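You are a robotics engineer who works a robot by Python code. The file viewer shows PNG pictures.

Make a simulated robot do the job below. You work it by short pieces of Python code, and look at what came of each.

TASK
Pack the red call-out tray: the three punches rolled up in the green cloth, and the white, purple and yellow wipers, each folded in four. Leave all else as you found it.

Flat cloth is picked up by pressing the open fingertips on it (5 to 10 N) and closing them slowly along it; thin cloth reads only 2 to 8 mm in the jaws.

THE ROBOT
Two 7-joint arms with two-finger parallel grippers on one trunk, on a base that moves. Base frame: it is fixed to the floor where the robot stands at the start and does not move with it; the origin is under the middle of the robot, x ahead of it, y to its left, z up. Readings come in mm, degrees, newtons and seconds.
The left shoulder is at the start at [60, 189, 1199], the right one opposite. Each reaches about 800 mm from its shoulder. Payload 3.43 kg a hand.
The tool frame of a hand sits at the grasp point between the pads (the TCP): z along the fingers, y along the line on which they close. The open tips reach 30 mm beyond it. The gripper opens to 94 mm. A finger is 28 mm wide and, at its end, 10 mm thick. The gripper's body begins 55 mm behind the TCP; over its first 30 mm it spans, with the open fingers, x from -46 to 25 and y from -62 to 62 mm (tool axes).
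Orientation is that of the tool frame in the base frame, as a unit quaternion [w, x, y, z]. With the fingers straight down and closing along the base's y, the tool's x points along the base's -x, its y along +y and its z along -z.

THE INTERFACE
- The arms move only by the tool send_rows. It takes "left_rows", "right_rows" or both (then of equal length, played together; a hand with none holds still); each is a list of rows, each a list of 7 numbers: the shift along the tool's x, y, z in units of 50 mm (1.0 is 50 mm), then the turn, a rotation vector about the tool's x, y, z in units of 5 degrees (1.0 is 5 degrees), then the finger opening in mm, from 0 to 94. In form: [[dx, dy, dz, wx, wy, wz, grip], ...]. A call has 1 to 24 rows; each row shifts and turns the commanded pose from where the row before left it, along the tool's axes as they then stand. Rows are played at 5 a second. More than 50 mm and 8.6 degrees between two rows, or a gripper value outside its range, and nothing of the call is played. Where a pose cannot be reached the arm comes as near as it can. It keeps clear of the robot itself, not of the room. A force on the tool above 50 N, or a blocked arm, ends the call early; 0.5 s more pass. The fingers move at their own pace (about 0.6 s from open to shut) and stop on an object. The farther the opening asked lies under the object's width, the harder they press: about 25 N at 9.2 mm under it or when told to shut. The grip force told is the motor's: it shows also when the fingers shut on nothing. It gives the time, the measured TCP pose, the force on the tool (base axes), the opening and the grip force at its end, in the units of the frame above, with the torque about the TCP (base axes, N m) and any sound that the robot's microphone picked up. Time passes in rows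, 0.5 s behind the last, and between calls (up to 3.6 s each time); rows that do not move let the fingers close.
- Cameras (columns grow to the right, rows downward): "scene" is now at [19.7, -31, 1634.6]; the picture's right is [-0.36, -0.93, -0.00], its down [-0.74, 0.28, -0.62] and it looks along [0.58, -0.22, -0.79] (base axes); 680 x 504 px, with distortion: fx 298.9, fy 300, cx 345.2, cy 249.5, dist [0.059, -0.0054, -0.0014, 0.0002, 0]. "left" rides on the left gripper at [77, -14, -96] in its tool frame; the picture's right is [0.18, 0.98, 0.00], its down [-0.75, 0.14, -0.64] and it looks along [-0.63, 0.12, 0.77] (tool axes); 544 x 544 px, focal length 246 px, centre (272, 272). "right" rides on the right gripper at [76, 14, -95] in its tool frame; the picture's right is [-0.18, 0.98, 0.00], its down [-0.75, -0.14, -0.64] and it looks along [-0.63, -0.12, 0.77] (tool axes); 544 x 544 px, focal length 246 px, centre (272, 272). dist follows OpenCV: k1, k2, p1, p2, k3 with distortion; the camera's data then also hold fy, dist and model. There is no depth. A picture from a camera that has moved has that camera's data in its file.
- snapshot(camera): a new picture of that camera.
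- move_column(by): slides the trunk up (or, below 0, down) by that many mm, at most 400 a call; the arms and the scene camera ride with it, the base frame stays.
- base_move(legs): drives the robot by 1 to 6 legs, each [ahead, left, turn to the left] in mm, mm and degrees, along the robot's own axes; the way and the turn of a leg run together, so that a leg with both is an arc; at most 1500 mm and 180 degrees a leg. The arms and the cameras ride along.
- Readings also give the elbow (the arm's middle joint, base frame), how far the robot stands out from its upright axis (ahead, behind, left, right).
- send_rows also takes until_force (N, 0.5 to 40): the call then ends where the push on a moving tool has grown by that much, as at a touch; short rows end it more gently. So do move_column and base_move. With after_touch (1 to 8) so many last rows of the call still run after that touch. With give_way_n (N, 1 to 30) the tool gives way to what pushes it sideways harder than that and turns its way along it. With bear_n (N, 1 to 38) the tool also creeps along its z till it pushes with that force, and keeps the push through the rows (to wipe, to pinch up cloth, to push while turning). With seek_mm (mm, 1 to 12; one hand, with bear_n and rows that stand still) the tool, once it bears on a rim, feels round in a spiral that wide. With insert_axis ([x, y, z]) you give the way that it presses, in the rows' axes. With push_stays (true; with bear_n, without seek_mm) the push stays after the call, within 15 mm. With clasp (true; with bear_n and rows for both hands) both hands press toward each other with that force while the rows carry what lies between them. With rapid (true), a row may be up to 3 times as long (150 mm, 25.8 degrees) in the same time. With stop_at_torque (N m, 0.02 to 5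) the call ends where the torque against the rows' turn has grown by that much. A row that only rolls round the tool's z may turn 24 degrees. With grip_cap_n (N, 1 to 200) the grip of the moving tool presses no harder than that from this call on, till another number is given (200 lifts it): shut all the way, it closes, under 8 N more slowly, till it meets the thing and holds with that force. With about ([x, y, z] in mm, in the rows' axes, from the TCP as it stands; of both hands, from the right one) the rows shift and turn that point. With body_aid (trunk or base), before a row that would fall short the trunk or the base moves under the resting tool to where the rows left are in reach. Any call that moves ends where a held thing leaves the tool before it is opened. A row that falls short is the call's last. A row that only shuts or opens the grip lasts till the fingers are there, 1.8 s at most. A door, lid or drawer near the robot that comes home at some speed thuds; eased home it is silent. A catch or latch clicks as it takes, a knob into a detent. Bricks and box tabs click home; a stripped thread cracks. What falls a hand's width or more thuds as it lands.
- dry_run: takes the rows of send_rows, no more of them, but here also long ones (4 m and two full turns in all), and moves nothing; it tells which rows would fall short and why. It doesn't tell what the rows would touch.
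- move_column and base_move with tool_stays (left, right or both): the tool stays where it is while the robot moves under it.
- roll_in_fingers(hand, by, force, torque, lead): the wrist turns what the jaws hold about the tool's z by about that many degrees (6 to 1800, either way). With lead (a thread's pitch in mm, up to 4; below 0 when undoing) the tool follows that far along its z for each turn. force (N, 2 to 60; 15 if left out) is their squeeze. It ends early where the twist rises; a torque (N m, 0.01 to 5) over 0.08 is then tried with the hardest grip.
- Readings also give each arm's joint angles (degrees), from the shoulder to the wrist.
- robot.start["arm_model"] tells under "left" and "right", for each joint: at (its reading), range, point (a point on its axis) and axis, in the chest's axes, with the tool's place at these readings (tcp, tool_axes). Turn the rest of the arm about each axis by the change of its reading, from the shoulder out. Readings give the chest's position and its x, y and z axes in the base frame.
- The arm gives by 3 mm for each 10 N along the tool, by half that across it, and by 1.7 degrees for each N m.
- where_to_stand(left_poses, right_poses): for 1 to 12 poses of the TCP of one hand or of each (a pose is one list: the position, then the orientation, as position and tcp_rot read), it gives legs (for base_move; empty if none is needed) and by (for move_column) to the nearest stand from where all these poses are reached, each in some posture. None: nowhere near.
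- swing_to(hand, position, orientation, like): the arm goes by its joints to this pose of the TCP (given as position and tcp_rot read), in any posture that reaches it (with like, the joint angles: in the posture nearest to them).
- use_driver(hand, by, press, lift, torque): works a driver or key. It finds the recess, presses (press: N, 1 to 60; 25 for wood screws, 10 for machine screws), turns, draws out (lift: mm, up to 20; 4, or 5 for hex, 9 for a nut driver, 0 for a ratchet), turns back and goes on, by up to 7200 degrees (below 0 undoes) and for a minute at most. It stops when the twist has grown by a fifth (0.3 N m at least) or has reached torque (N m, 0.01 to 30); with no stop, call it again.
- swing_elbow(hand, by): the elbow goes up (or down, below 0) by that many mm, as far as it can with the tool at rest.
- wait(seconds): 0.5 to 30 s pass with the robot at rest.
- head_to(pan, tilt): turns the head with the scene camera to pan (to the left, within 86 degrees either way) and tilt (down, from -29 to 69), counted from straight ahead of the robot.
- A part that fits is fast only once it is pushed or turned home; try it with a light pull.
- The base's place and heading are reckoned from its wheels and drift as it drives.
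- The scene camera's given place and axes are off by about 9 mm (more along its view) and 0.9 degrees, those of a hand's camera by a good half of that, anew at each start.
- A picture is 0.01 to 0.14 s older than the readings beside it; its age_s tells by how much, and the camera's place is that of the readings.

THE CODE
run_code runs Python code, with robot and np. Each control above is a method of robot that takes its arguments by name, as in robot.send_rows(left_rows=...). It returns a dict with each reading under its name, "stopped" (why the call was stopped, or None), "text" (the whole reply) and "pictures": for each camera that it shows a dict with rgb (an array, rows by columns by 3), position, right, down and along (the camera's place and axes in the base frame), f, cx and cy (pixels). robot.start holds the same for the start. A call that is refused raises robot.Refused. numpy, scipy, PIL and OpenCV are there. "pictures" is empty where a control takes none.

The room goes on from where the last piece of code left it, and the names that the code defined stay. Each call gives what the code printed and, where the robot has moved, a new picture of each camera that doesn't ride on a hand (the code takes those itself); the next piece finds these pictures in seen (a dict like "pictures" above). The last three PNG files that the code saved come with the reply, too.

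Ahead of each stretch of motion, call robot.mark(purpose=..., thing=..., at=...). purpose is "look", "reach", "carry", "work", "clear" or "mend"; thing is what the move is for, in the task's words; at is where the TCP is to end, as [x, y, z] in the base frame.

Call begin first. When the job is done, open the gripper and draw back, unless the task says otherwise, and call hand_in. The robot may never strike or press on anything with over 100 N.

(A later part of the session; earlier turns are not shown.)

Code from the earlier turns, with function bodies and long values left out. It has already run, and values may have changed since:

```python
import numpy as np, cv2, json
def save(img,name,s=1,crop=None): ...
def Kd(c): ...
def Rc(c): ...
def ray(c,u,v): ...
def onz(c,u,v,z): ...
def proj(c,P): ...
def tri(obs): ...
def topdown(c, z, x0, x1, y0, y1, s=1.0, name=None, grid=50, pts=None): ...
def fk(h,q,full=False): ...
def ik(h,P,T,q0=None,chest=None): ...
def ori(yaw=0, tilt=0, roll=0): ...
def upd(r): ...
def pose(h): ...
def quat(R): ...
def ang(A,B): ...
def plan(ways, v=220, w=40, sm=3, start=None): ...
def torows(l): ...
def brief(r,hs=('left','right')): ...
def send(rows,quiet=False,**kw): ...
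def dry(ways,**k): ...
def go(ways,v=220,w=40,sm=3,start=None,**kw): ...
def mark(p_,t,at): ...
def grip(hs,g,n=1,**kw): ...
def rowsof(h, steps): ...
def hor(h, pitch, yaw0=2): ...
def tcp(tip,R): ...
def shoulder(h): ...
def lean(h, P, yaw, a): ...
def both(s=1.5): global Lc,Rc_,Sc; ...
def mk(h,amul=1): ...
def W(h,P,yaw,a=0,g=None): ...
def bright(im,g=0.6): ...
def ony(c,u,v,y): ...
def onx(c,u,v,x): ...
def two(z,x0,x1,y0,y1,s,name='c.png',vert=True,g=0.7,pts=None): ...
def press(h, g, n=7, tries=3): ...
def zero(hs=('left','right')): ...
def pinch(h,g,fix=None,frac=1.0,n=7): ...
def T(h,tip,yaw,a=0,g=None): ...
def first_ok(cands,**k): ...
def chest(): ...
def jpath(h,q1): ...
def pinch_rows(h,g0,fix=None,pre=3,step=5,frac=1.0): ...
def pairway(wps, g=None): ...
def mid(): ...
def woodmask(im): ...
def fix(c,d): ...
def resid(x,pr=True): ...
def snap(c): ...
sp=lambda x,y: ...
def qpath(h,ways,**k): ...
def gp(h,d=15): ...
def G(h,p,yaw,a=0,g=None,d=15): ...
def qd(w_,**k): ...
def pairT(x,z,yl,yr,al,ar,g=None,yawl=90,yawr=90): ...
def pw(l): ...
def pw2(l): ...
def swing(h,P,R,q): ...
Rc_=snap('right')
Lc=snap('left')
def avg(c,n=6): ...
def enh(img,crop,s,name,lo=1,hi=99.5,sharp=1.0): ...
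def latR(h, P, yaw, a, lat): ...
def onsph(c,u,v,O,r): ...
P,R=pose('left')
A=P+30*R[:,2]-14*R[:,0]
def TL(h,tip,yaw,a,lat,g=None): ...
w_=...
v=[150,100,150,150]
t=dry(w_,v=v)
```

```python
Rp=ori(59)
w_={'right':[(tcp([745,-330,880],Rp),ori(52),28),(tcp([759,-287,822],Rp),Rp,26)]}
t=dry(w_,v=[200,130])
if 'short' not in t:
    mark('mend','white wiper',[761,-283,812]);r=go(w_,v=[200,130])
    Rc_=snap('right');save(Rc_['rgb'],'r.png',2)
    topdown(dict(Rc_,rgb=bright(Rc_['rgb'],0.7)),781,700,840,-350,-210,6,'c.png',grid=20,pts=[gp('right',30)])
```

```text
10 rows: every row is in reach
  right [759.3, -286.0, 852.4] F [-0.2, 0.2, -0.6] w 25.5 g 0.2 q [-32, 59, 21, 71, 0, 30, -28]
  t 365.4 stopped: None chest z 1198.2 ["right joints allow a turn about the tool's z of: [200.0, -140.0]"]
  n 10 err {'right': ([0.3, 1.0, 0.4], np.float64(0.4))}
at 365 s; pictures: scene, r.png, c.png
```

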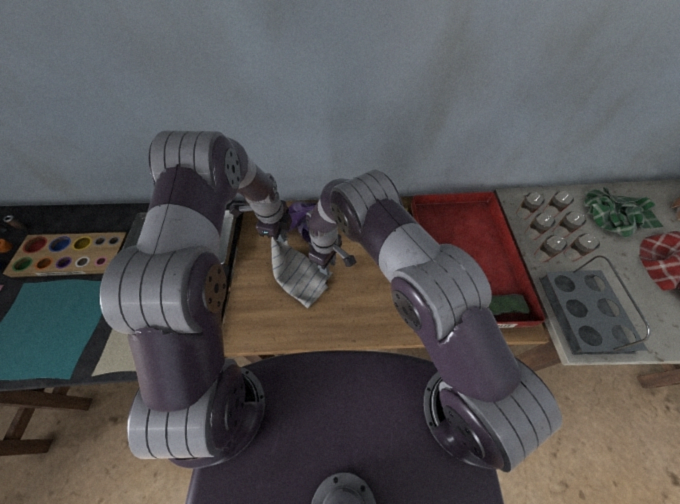

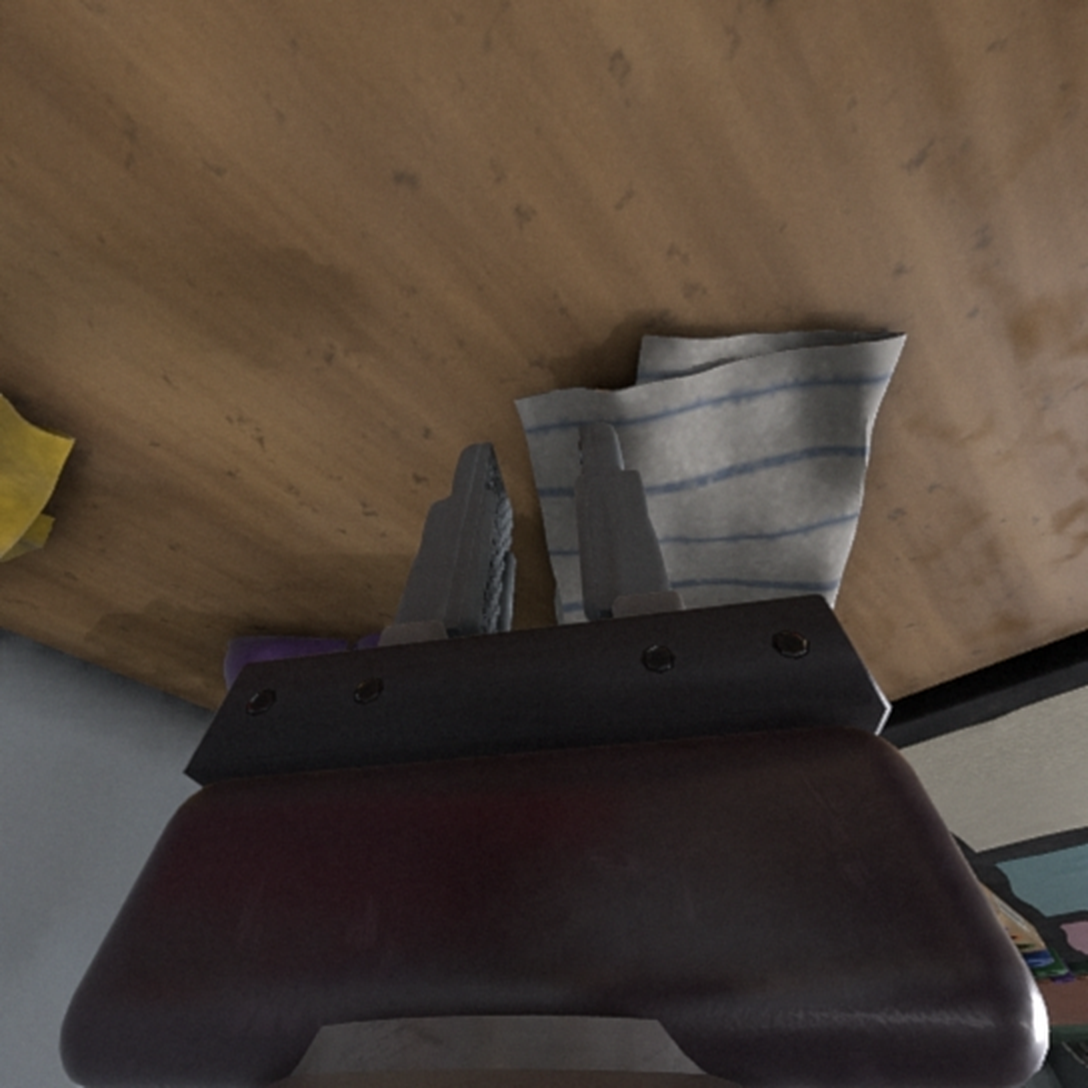

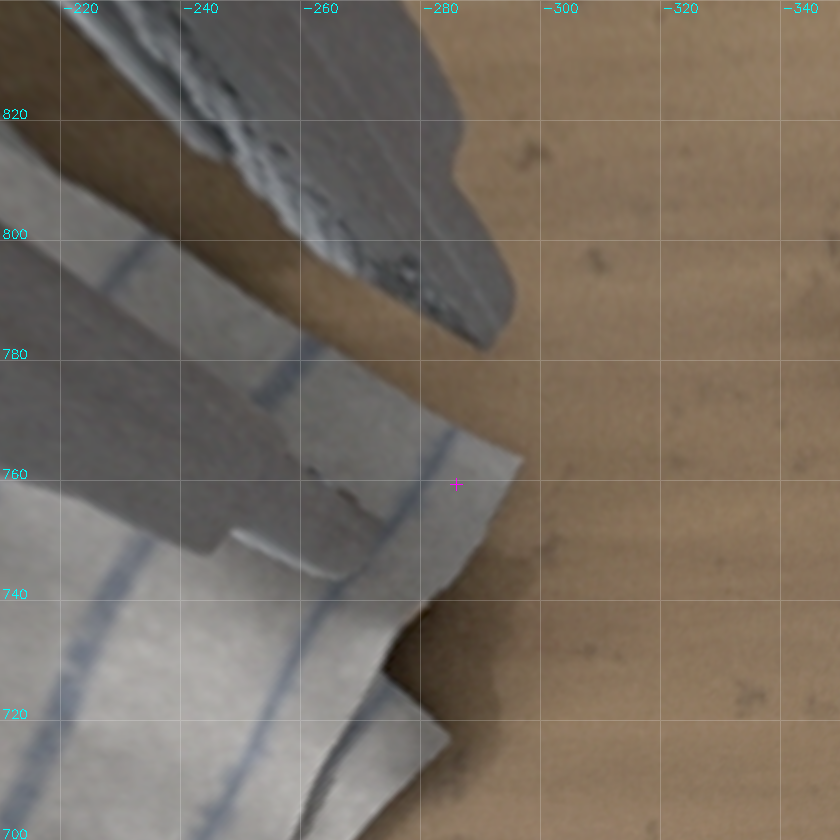

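```python
Rp=ori(59,0,2)
r=go({'right':[(tcp([763,-279.5,785],Rp),Rp,26)]},v=70,sm=2)
zero(['right'])
w=pinch('right',26,fix=Rp[:,1]*[1,1,0],frac=1.0,n=6);print(w)
Rc_=snap('right');save(bright(Rc_['rgb'],0.7),'r.png',4,crop=(170,100,420,330))
```

```text
right [764.1, -279.9, 814.7] F [-0.4, -0.2, 0.0] w 25.5 g 0.0 q [-31, 66, 19, 64, 3, 30, -31]
  t 366.6 stopped: None chest z 1198.2 ["right joints allow a turn about the tool's z of: [200.0, -140.0]"]
  n 4 err {'right': ([0.2, 0.1, -0.3], np.float64(0.3))}
  right [764.4, -279.7, 811.1] F [-2.2, -1.5, 9.0] w 25.7 g 0.2 q [-31, 68, 19, 64, 3, 30, -31]
  t 367.4 stopped: None chest z 1198.3 ["right joints allow a turn about the tool's z of: [200.0, -140.0]"]
  right [756.5, -274.2, 812.7] F [1.4, -0.9, 6.6] w 6.6 g 16.7 q [-32, 66, 20, 65, 4, 29, -30]
  t 368.7 stopped: None chest z 1198.1 ["right joints allow a turn about the tool's z of: [200.0, -140.0]"]
6.6
at 369 s; pictures: scene, r.png
```

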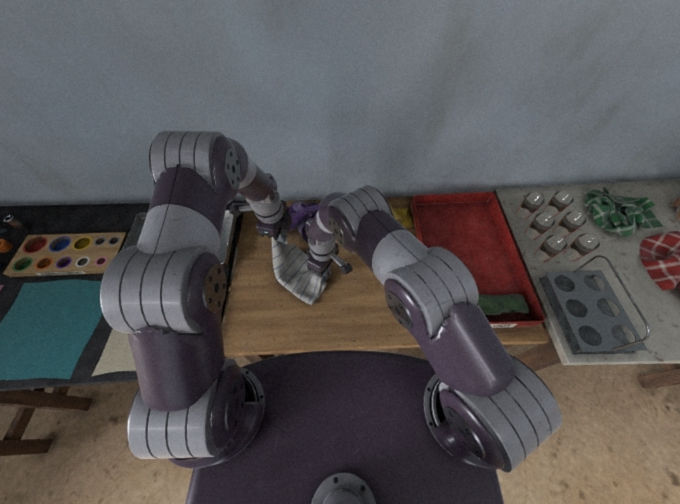

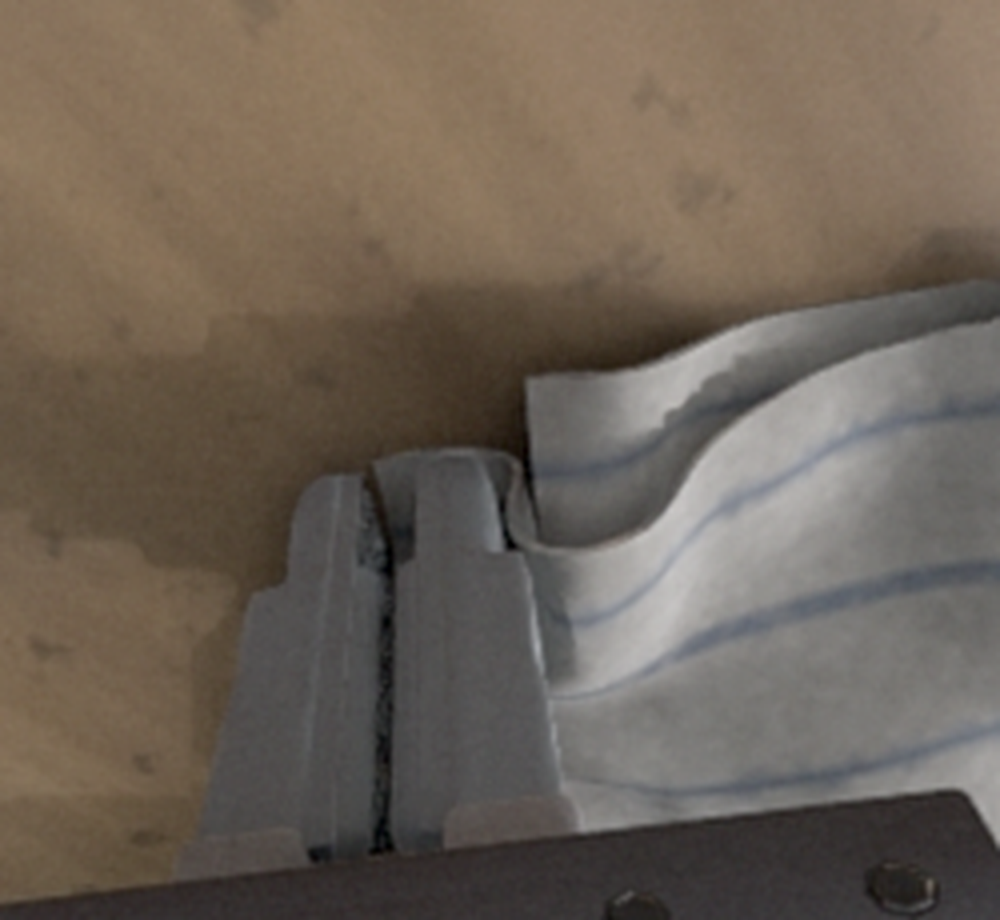

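```python
P,R=pose('right')
r=go({'right':[(P+[0,0,6],R,0),(P+[0,-2,28],R,0)]},v=[20,60],sm=2)
Rc_=snap('right');save(bright(Rc_['rgb'],0.7),'r.png',4,crop=(170,100,420,330))
```

```text
right [755.2, -276.2, 837.9] F [-0.4, 0.0, -0.3] w 2.0 g 24.8 q [-32, 62, 20, 68, 3, 30, -30]
  t 370.0 stopped: None chest z 1198.2 ["right joints allow a turn about the tool's z of: [200.0, -140.0]"]
  n 5 err {'right': ([-1.3, 0.0, -2.8], np.float64(0.6))}
at 370 s; pictures: scene, r.png
```

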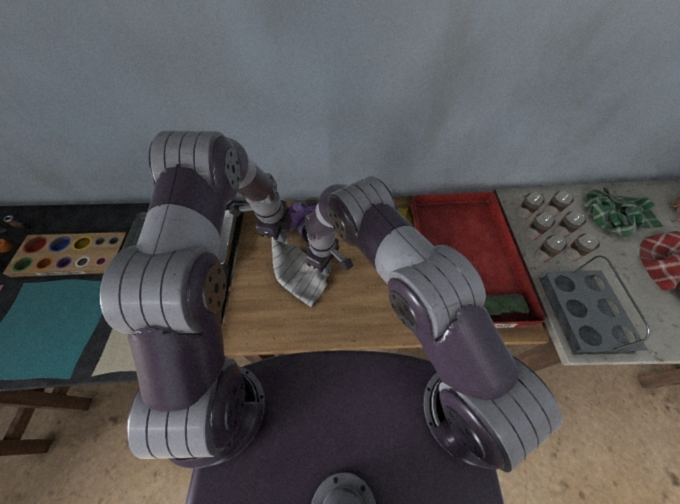

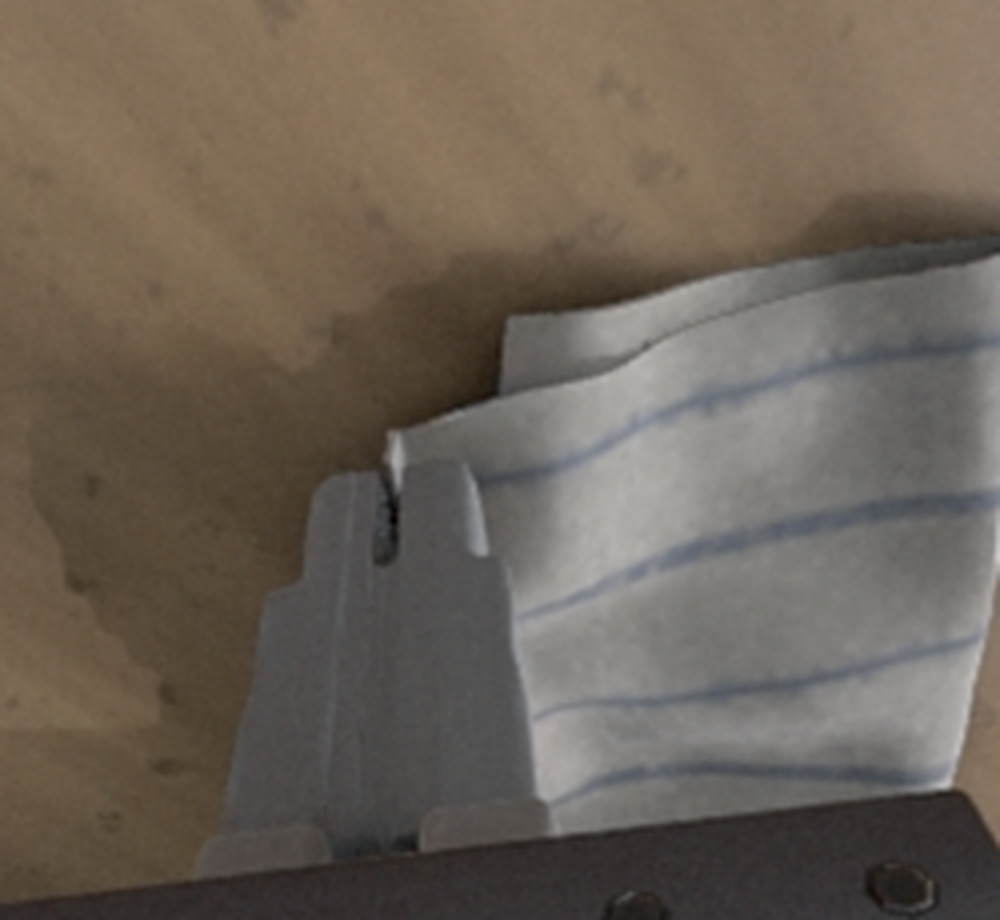

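```python
Lw=[T('left',[810,-165,940],-80,5),T('left',[800,-200,1020],-40,8),T('left',[800,-228,1080],0,12)]
Rw=[T('right',[765,-330,890],66,0),T('right',[785,-395,1000],80,6),T('right',[800,-436,1080],90,12)]
for a,b in zip(Lw,Rw):print(np.linalg.norm(a[0]+30*a[1][:,2]-b[0]-30*b[1][:,2]))
w_={'left':Lw,'right':Rw};t=dry(w_,v=140)
if 'short' not in t:
    mark('mend','white wiper',Rw[-1][0]);r=go(w_,v=140)
    both(2);Sm=avg('scene',3);enh(Sm['rgb'],(270,170,410,300),7,'s.png',sharp=0.5)
```

```text
178.18529681205462
196.596032513375
207.99999999999997
16 rows: every row is in reach
  left [795.0, -228.2, 1109.6] F [2.0, -1.0, 1.4] w 2.6 g 25.0 q [-10, 14, 23, 93, 0, 38, 11]
  right [793.3, -439.1, 1108.7] F [-0.7, 0.4, -0.5] w 2.0 g 25.9 q [-12, 17, 18, 95, 1, 38, -79]
  t 373.6 stopped: None chest z 1198.0 ["left joints allow a turn about the tool's z of: [180.0, -160.0]", "right joints allow a turn about the tool's z of: [250.0, -90.0]"]
  n 16 err {'left': ([1.1, -1.3, 0.3], np.float64(0.5)), 'right': ([-0.6, -1.9, -0.6], np.float64(0.3))}
at 377 s; pictures: scene, l.png, r.png, s.png
```

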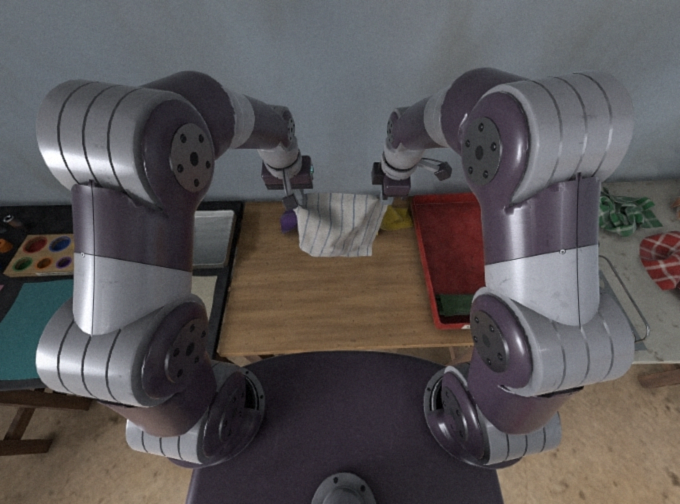

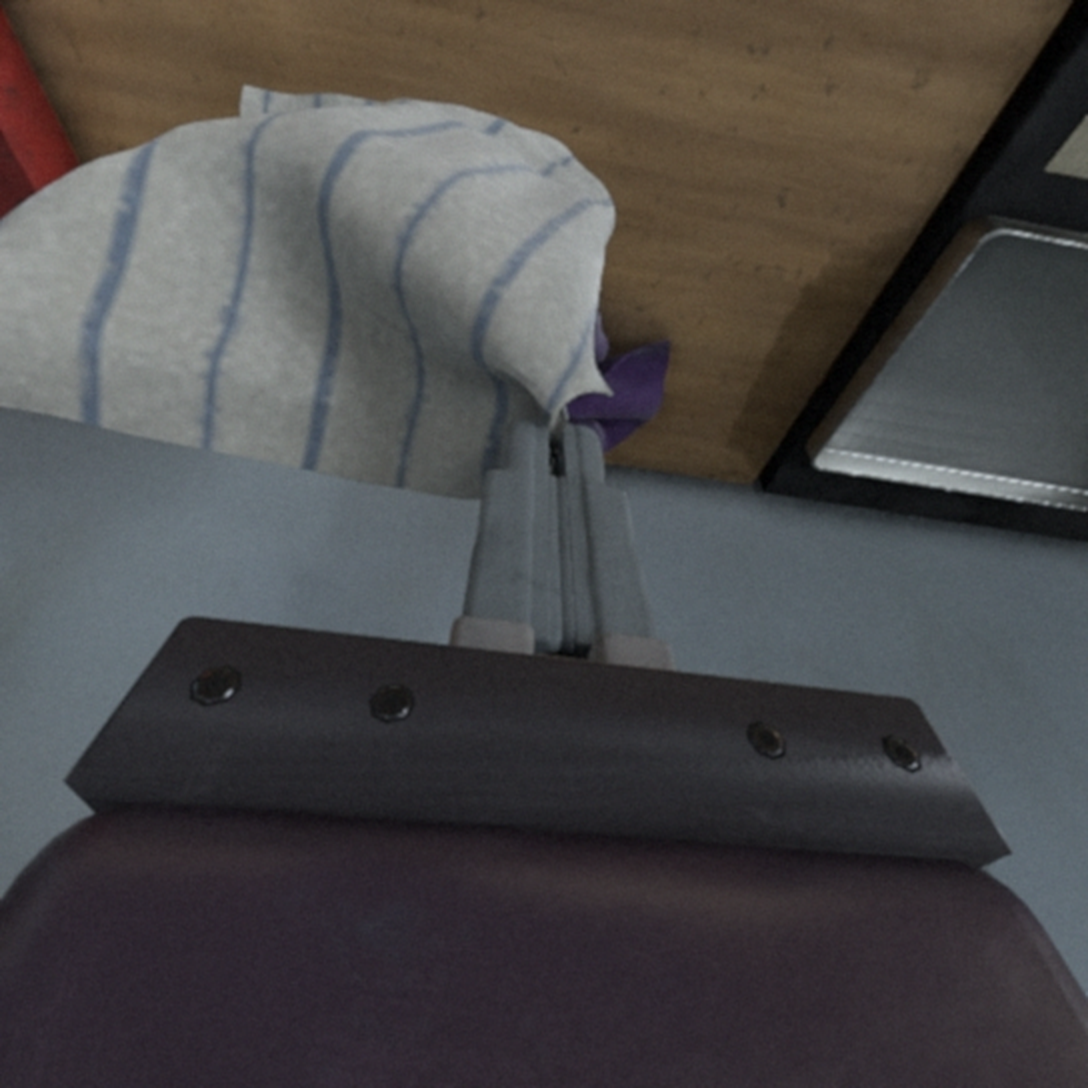

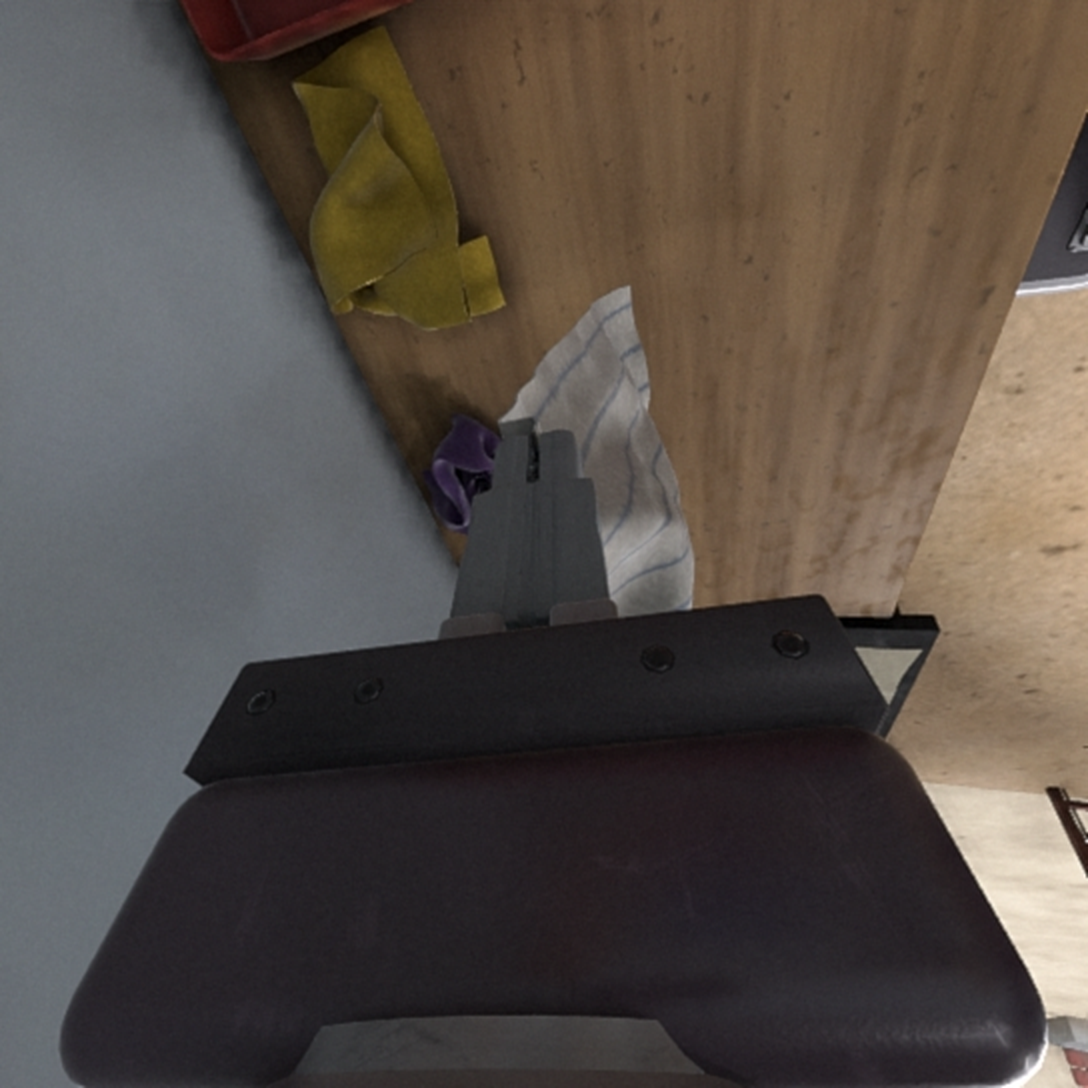

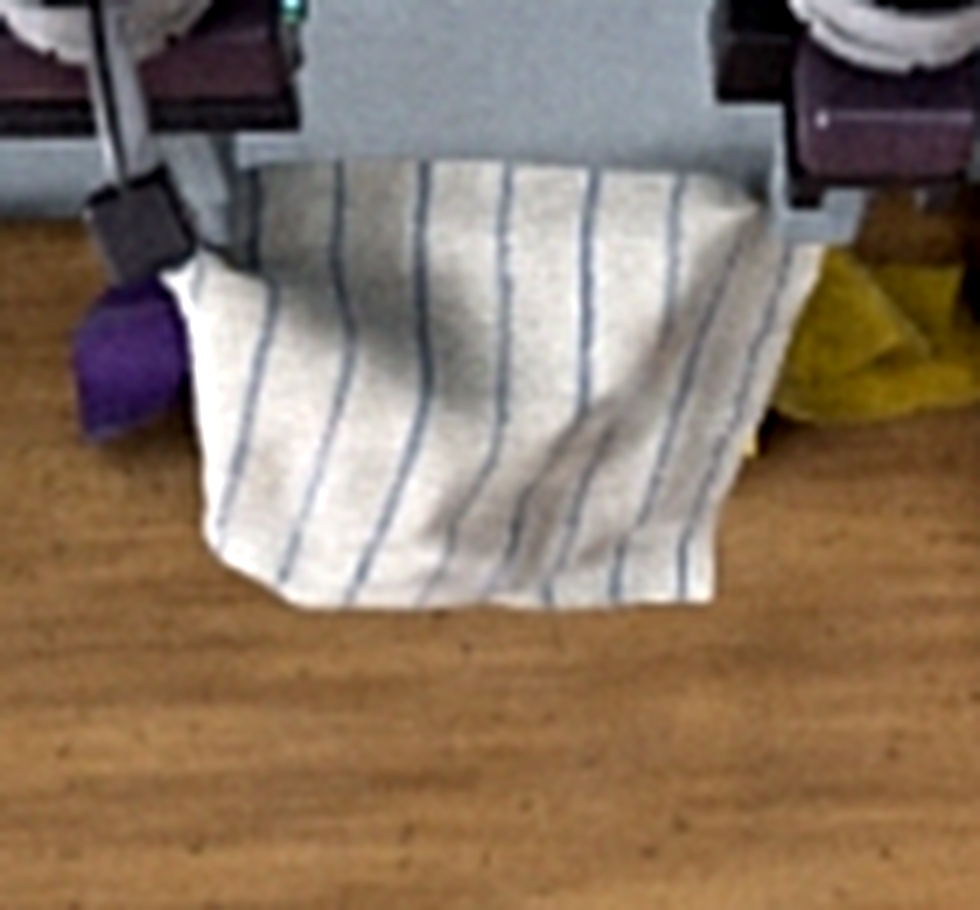

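```python
w_={'left':[T('left',[845,-222,1062],-55,25)],'right':[T('right',[845,-438,1058],90,10)]}
t=dry(w_,v=100)
if 'short' not in t:
    r=go(w_,v=100)
    both(2);Sm=avg('scene',3);enh(Sm['rgb'],(270,160,410,290),7,'s.png',sharp=0.5)
```

```text
10 rows: every row is in reach
  left [831.6, -220.5, 1088.6] F [1.0, -1.3, 0.8] w 2.6 g 24.9 q [-9, 15, 27, 95, -1, 18, -45]
  right [839.8, -438.4, 1087.7] F [-0.8, 1.1, 0.0] w 2.0 g 24.7 q [-11, 28, 16, 84, 0, 42, -79]
  t 379.2 stopped: None chest z 1198.1 ["left joints allow a turn about the tool's z of: [120.0, -210.0]", "right joints allow a turn about the tool's z of: [250.0, -90.0]"]
  n 10 err {'left': ([-0.9, -0.4, -0.6], np.float64(0.4)), 'right': ([-0.1, 0.5, 0.2], np.float64(0.5))}
at 381 s; pictures: scene, l.png, r.png, s.png
```

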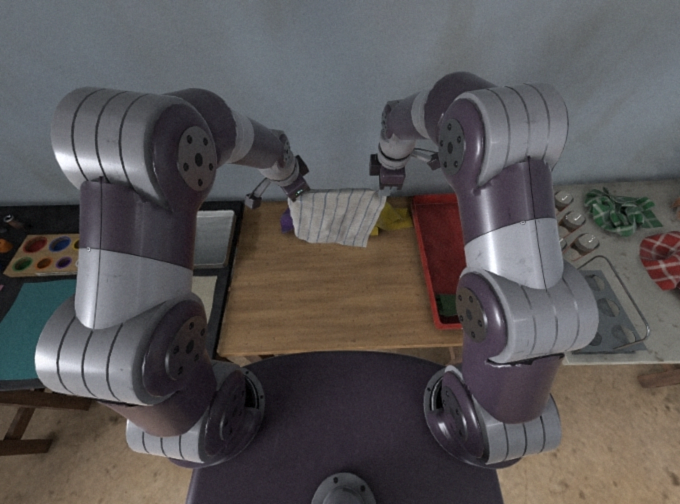

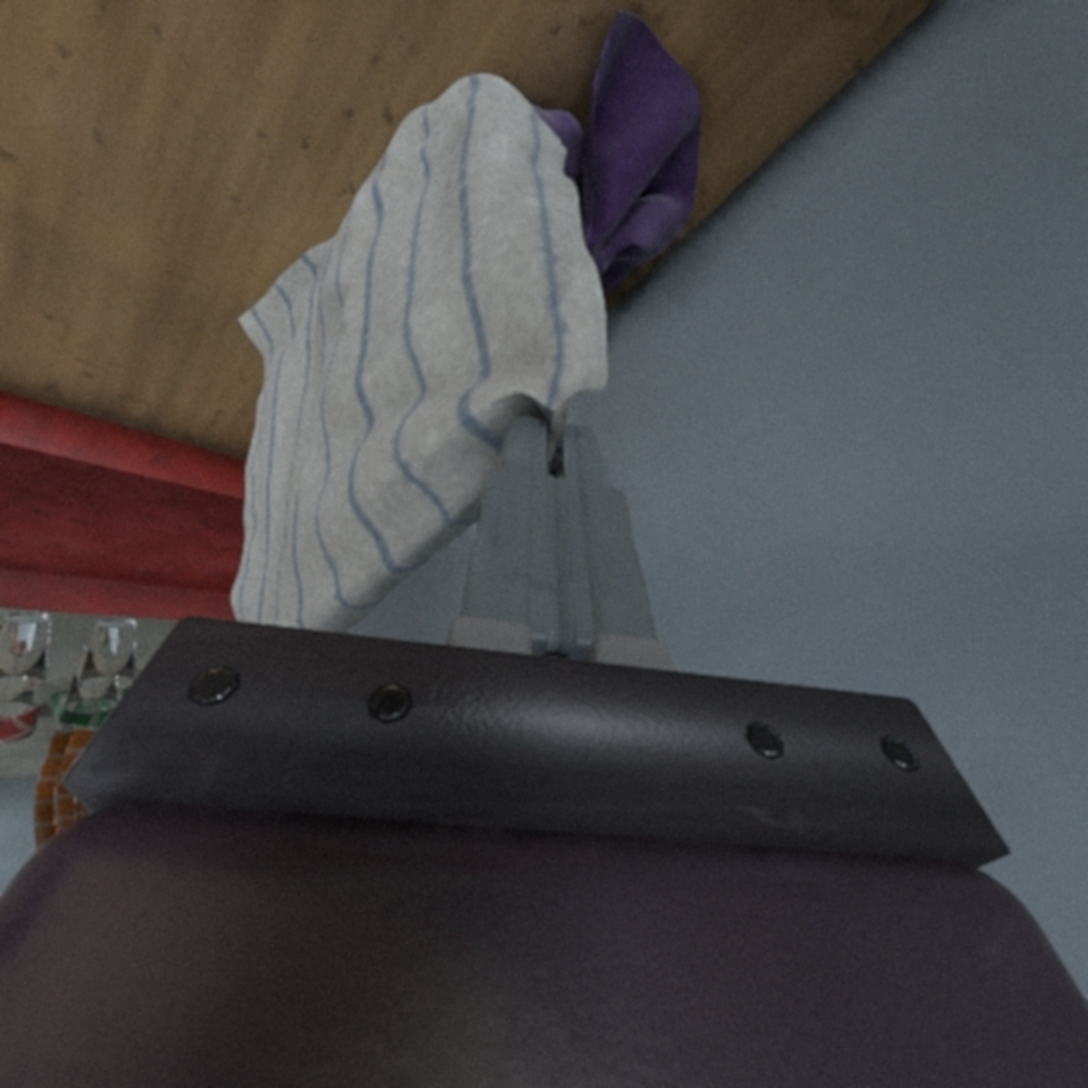

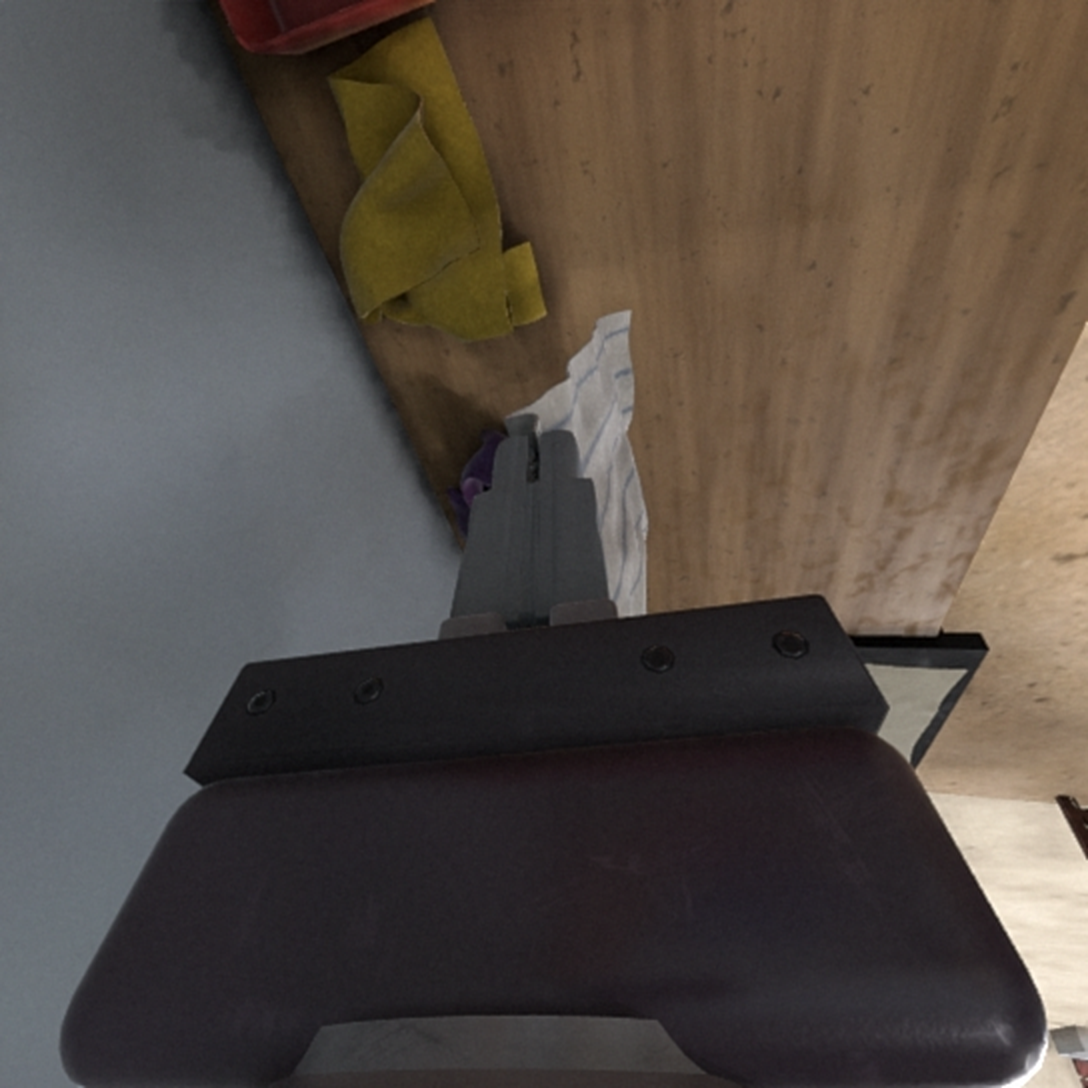

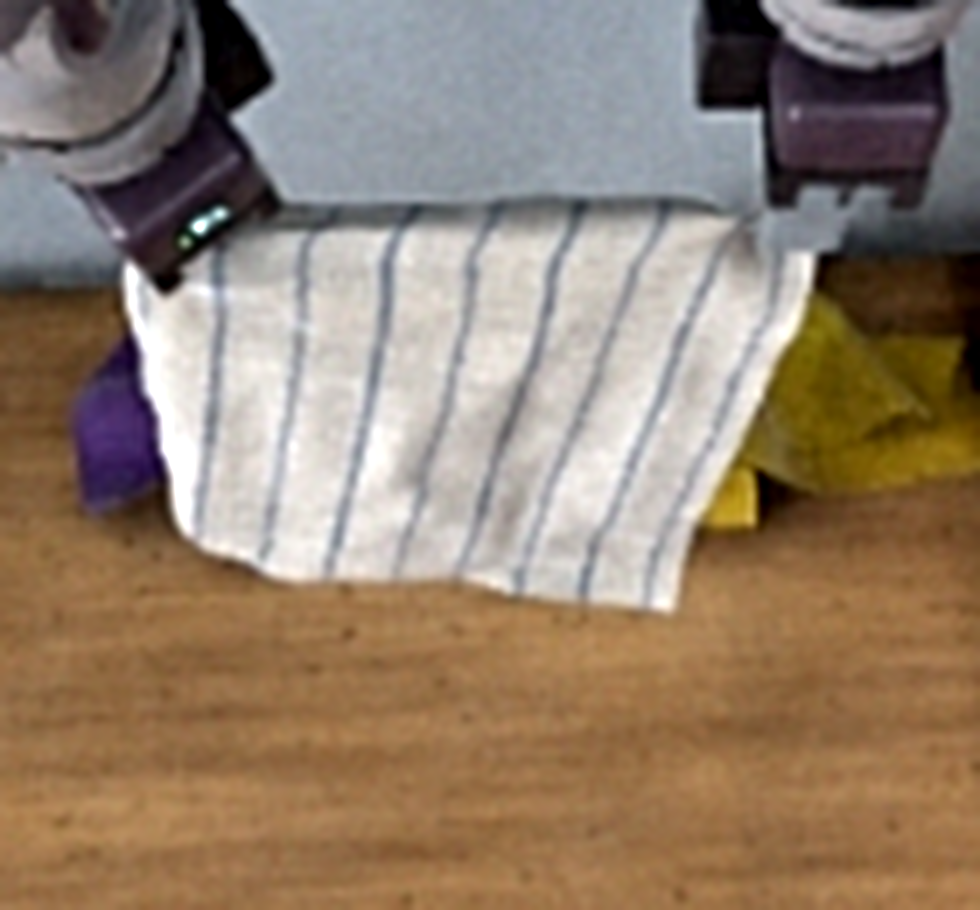

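```python
w_={'left':[T('left',[828,-222,1025],-58,22),T('left',[775,-222,965],-58,10),T('left',[690,-222,900],-45,-3)],
    'right':[T('right',[828,-438,1025],90,6),T('right',[775,-438,965],90,0),T('right',[690,-438,900],90,-5)]}
t=dry(w_,v=120)
if 'short' not in t:
    mark('work','white wiper',w_['right'][-1][0]);r=go(w_,v=120)
    both(2);Sm=avg('scene',3);topdown(dict(Sm,rgb=bright(Sm['rgb'],0.8)),781,660,900,-500,-140,3,'c.png',grid=20)
```

```text
12 rows: every row is in reach
  left [692.1, -222.4, 930.2] F [0.6, -0.9, 0.8] w 2.6 g 25.1 q [-12, 26, 36, 100, 0, 20, -32]
  right [692.5, -438.1, 930.0] F [0.3, 0.7, -0.3] w 2.0 g 25.6 q [-15, 30, 31, 99, 0, 24, -75]
  t 383.9 stopped: None chest z 1198.1 ["left joints allow a turn about the tool's z of: [140.0, -200.0]", "right joints allow a turn about the tool's z of: [240.0, -90.0]"]
  n 12 err {'left': ([0.6, -0.0, 0.2], np.float64(0.2)), 'right': ([-0.0, -0.8, 0.1], np.float64(0.1))}
at 384 s; pictures: scene, l.png, r.png, c.png
```

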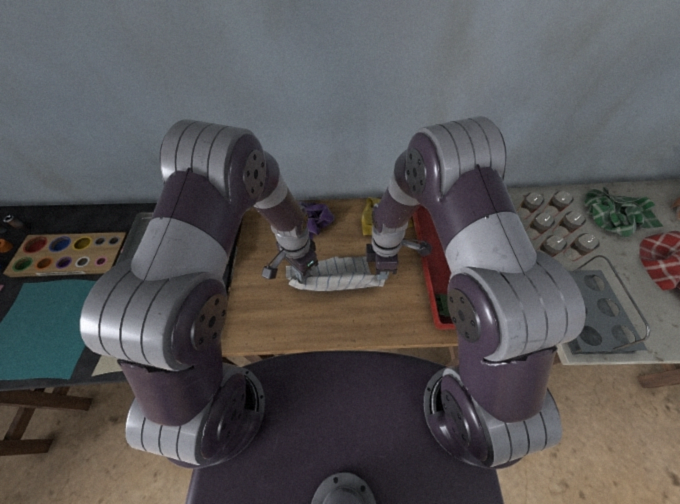

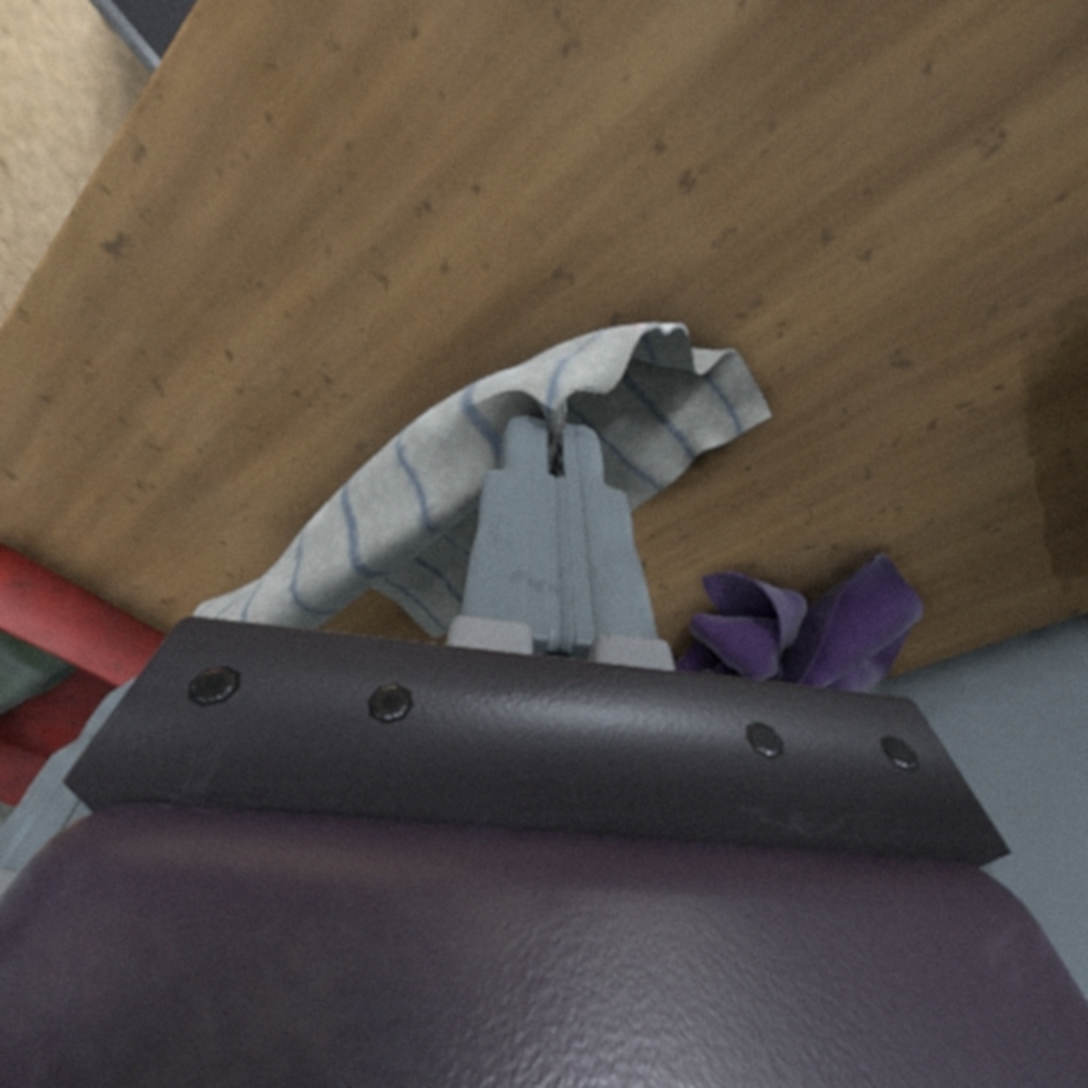

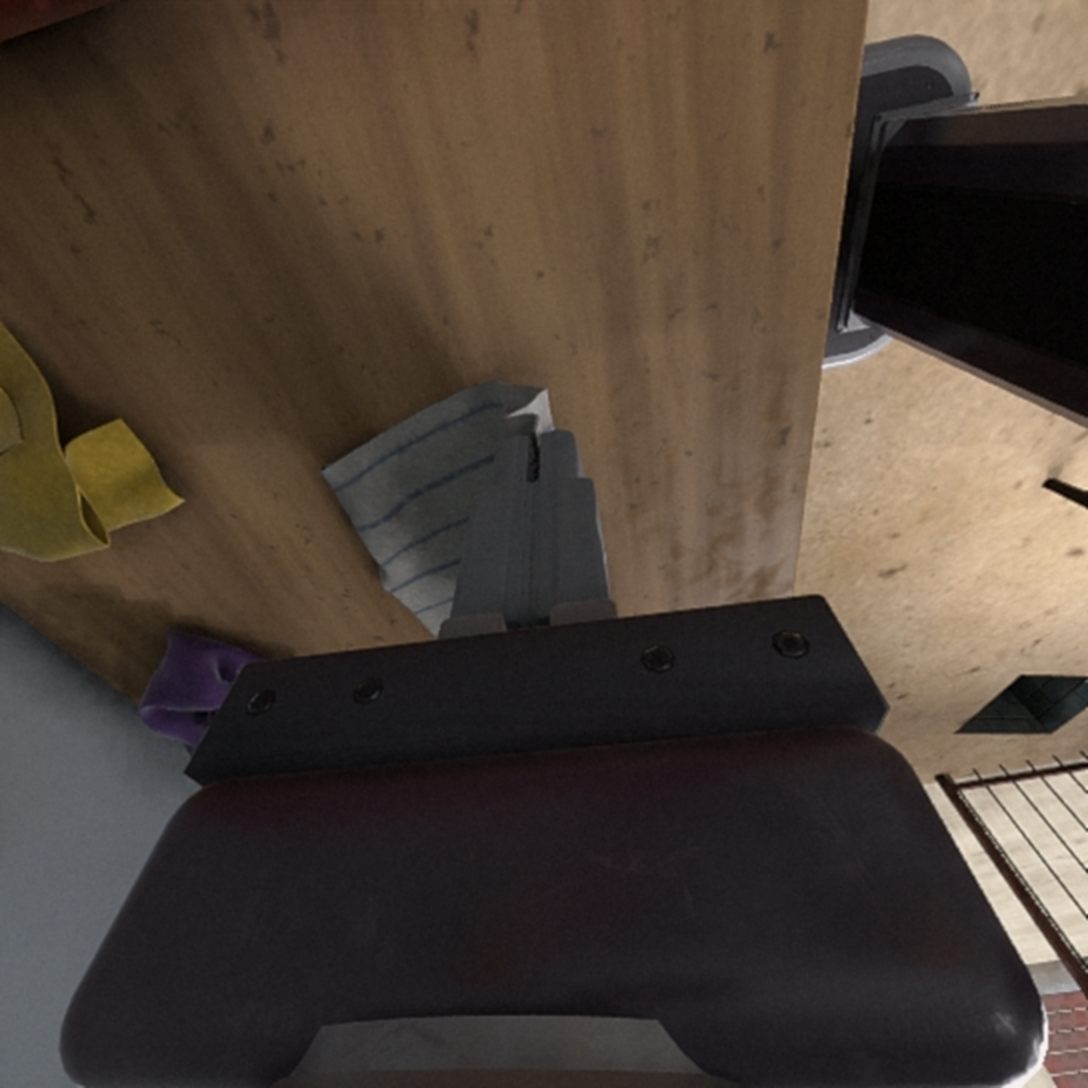

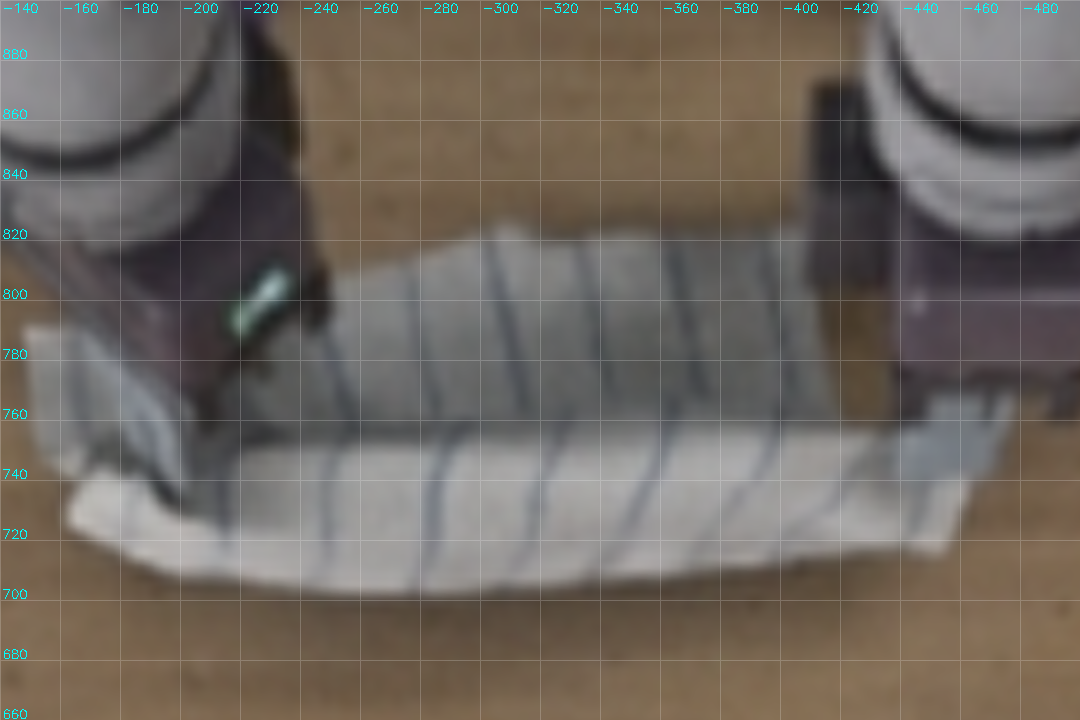

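```python
cl=onz(Lc,385.5,206.5,781);cr=onz(Rc_,161,235,781);print(cl,cr,np.linalg.norm(cl-cr))
print('left side',onz(Lc,368,175,781),'right side',onz(Rc_,220,201,781),onz(Rc_,247,190,784))
print('edge',onz(Lc,348,228,781),onz(Lc,318,255,781),onz(Rc_,190,285,781),onz(Rc_,218,318,781))
enh(Rc_['rgb'],(140,160,330,330),5,'r.png',sharp=0.3);enh(Lc['rgb'],(170,140,410,330),4,'l.png',sharp=0.3)
```

```text
[ 780.70255108 -143.3891425   781.        ] [ 811.18383178 -400.09176523  781.        ] 258.50598636571283
left side [ 740.25656984 -146.53796377  781.        ] right side [ 737.03335365 -423.01979701  781.        ] [ 707.16006121 -429.13317605  784.        ]
edge [ 782.06650028 -185.75836819  781.        ] [ 795.35136239 -230.0481275   781.        ] [ 808.59404004 -325.03233472  781.        ] [ 794.25943633 -256.3116975   781.        ]
at 384 s; pictures: r.png, l.png
```

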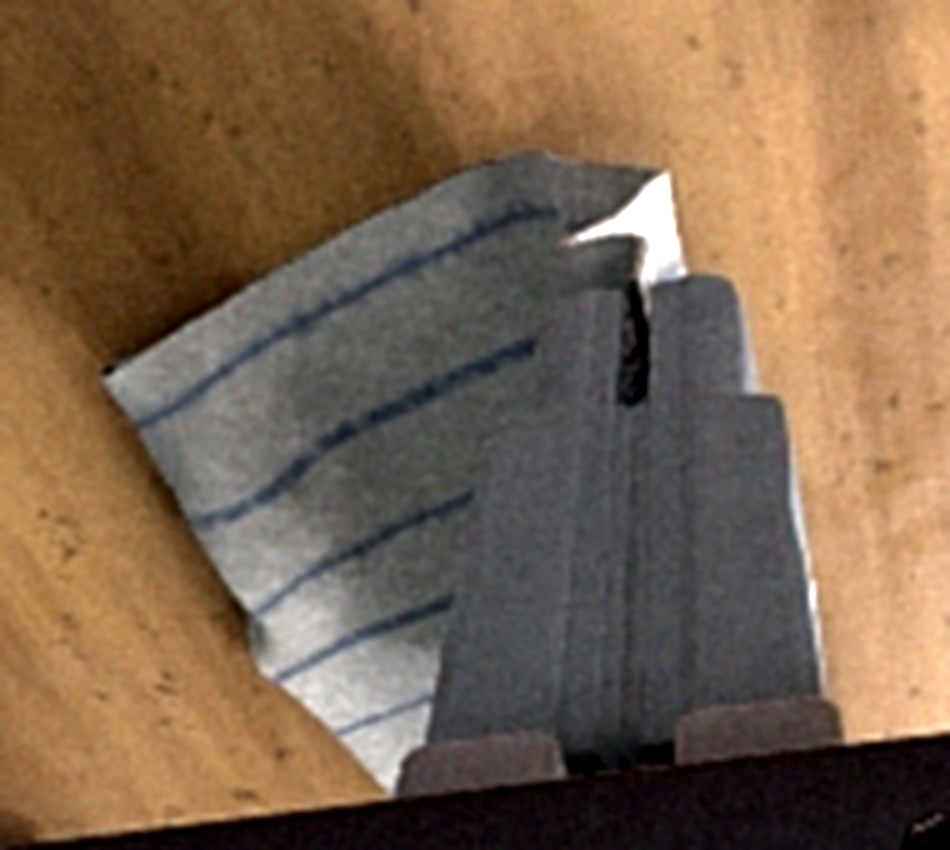

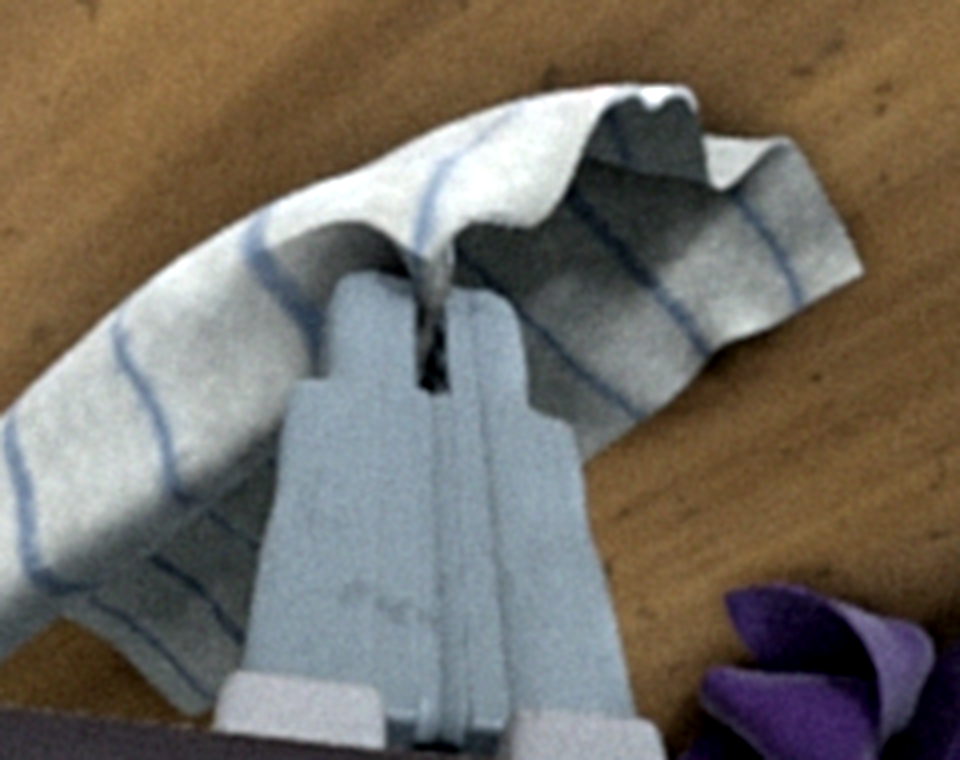

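```python
w_={'left':[T('left',[655,-195,915],-40,-8),T('left',[625,-196,905],-30,-12)],
    'right':[T('right',[675,-410,912],95,-6),T('right',[652,-412,905],97,-9)]}
t=dry(w_,v=90)
if 'short' not in t:
    r=go(w_,v=90)
    both(2);Sm=avg('scene',3);topdown(dict(Sm,rgb=bright(Sm['rgb'],0.8)),781,600,860,-480,-120,3,'c.png',grid=20)
```

```text
7 rows: every row is in reach
  left [630.6, -196.9, 934.3] F [1.0, -0.7, 0.7] w 2.6 g 24.6 q [-10, 23, 38, 107, 0, 24, -19]
  right [655.7, -410.1, 934.6] F [0.6, 0.2, 0.0] w 2.0 g 25.2 q [-22, 29, 32, 102, 0, 26, -75]
  t 386.3 stopped: None chest z 1198.1 ["left joints allow a turn about the tool's z of: [150.0, -190.0]", "right joints allow a turn about the tool's z of: [240.0, -90.0]"]
  n 7 err {'left': ([-0.5, 0.2, -0.0], np.float64(0.2)), 'right': ([-0.7, 0.2, -0.0], np.float64(0.4))}
at 386 s; pictures: scene, l.png, r.png, c.png
```

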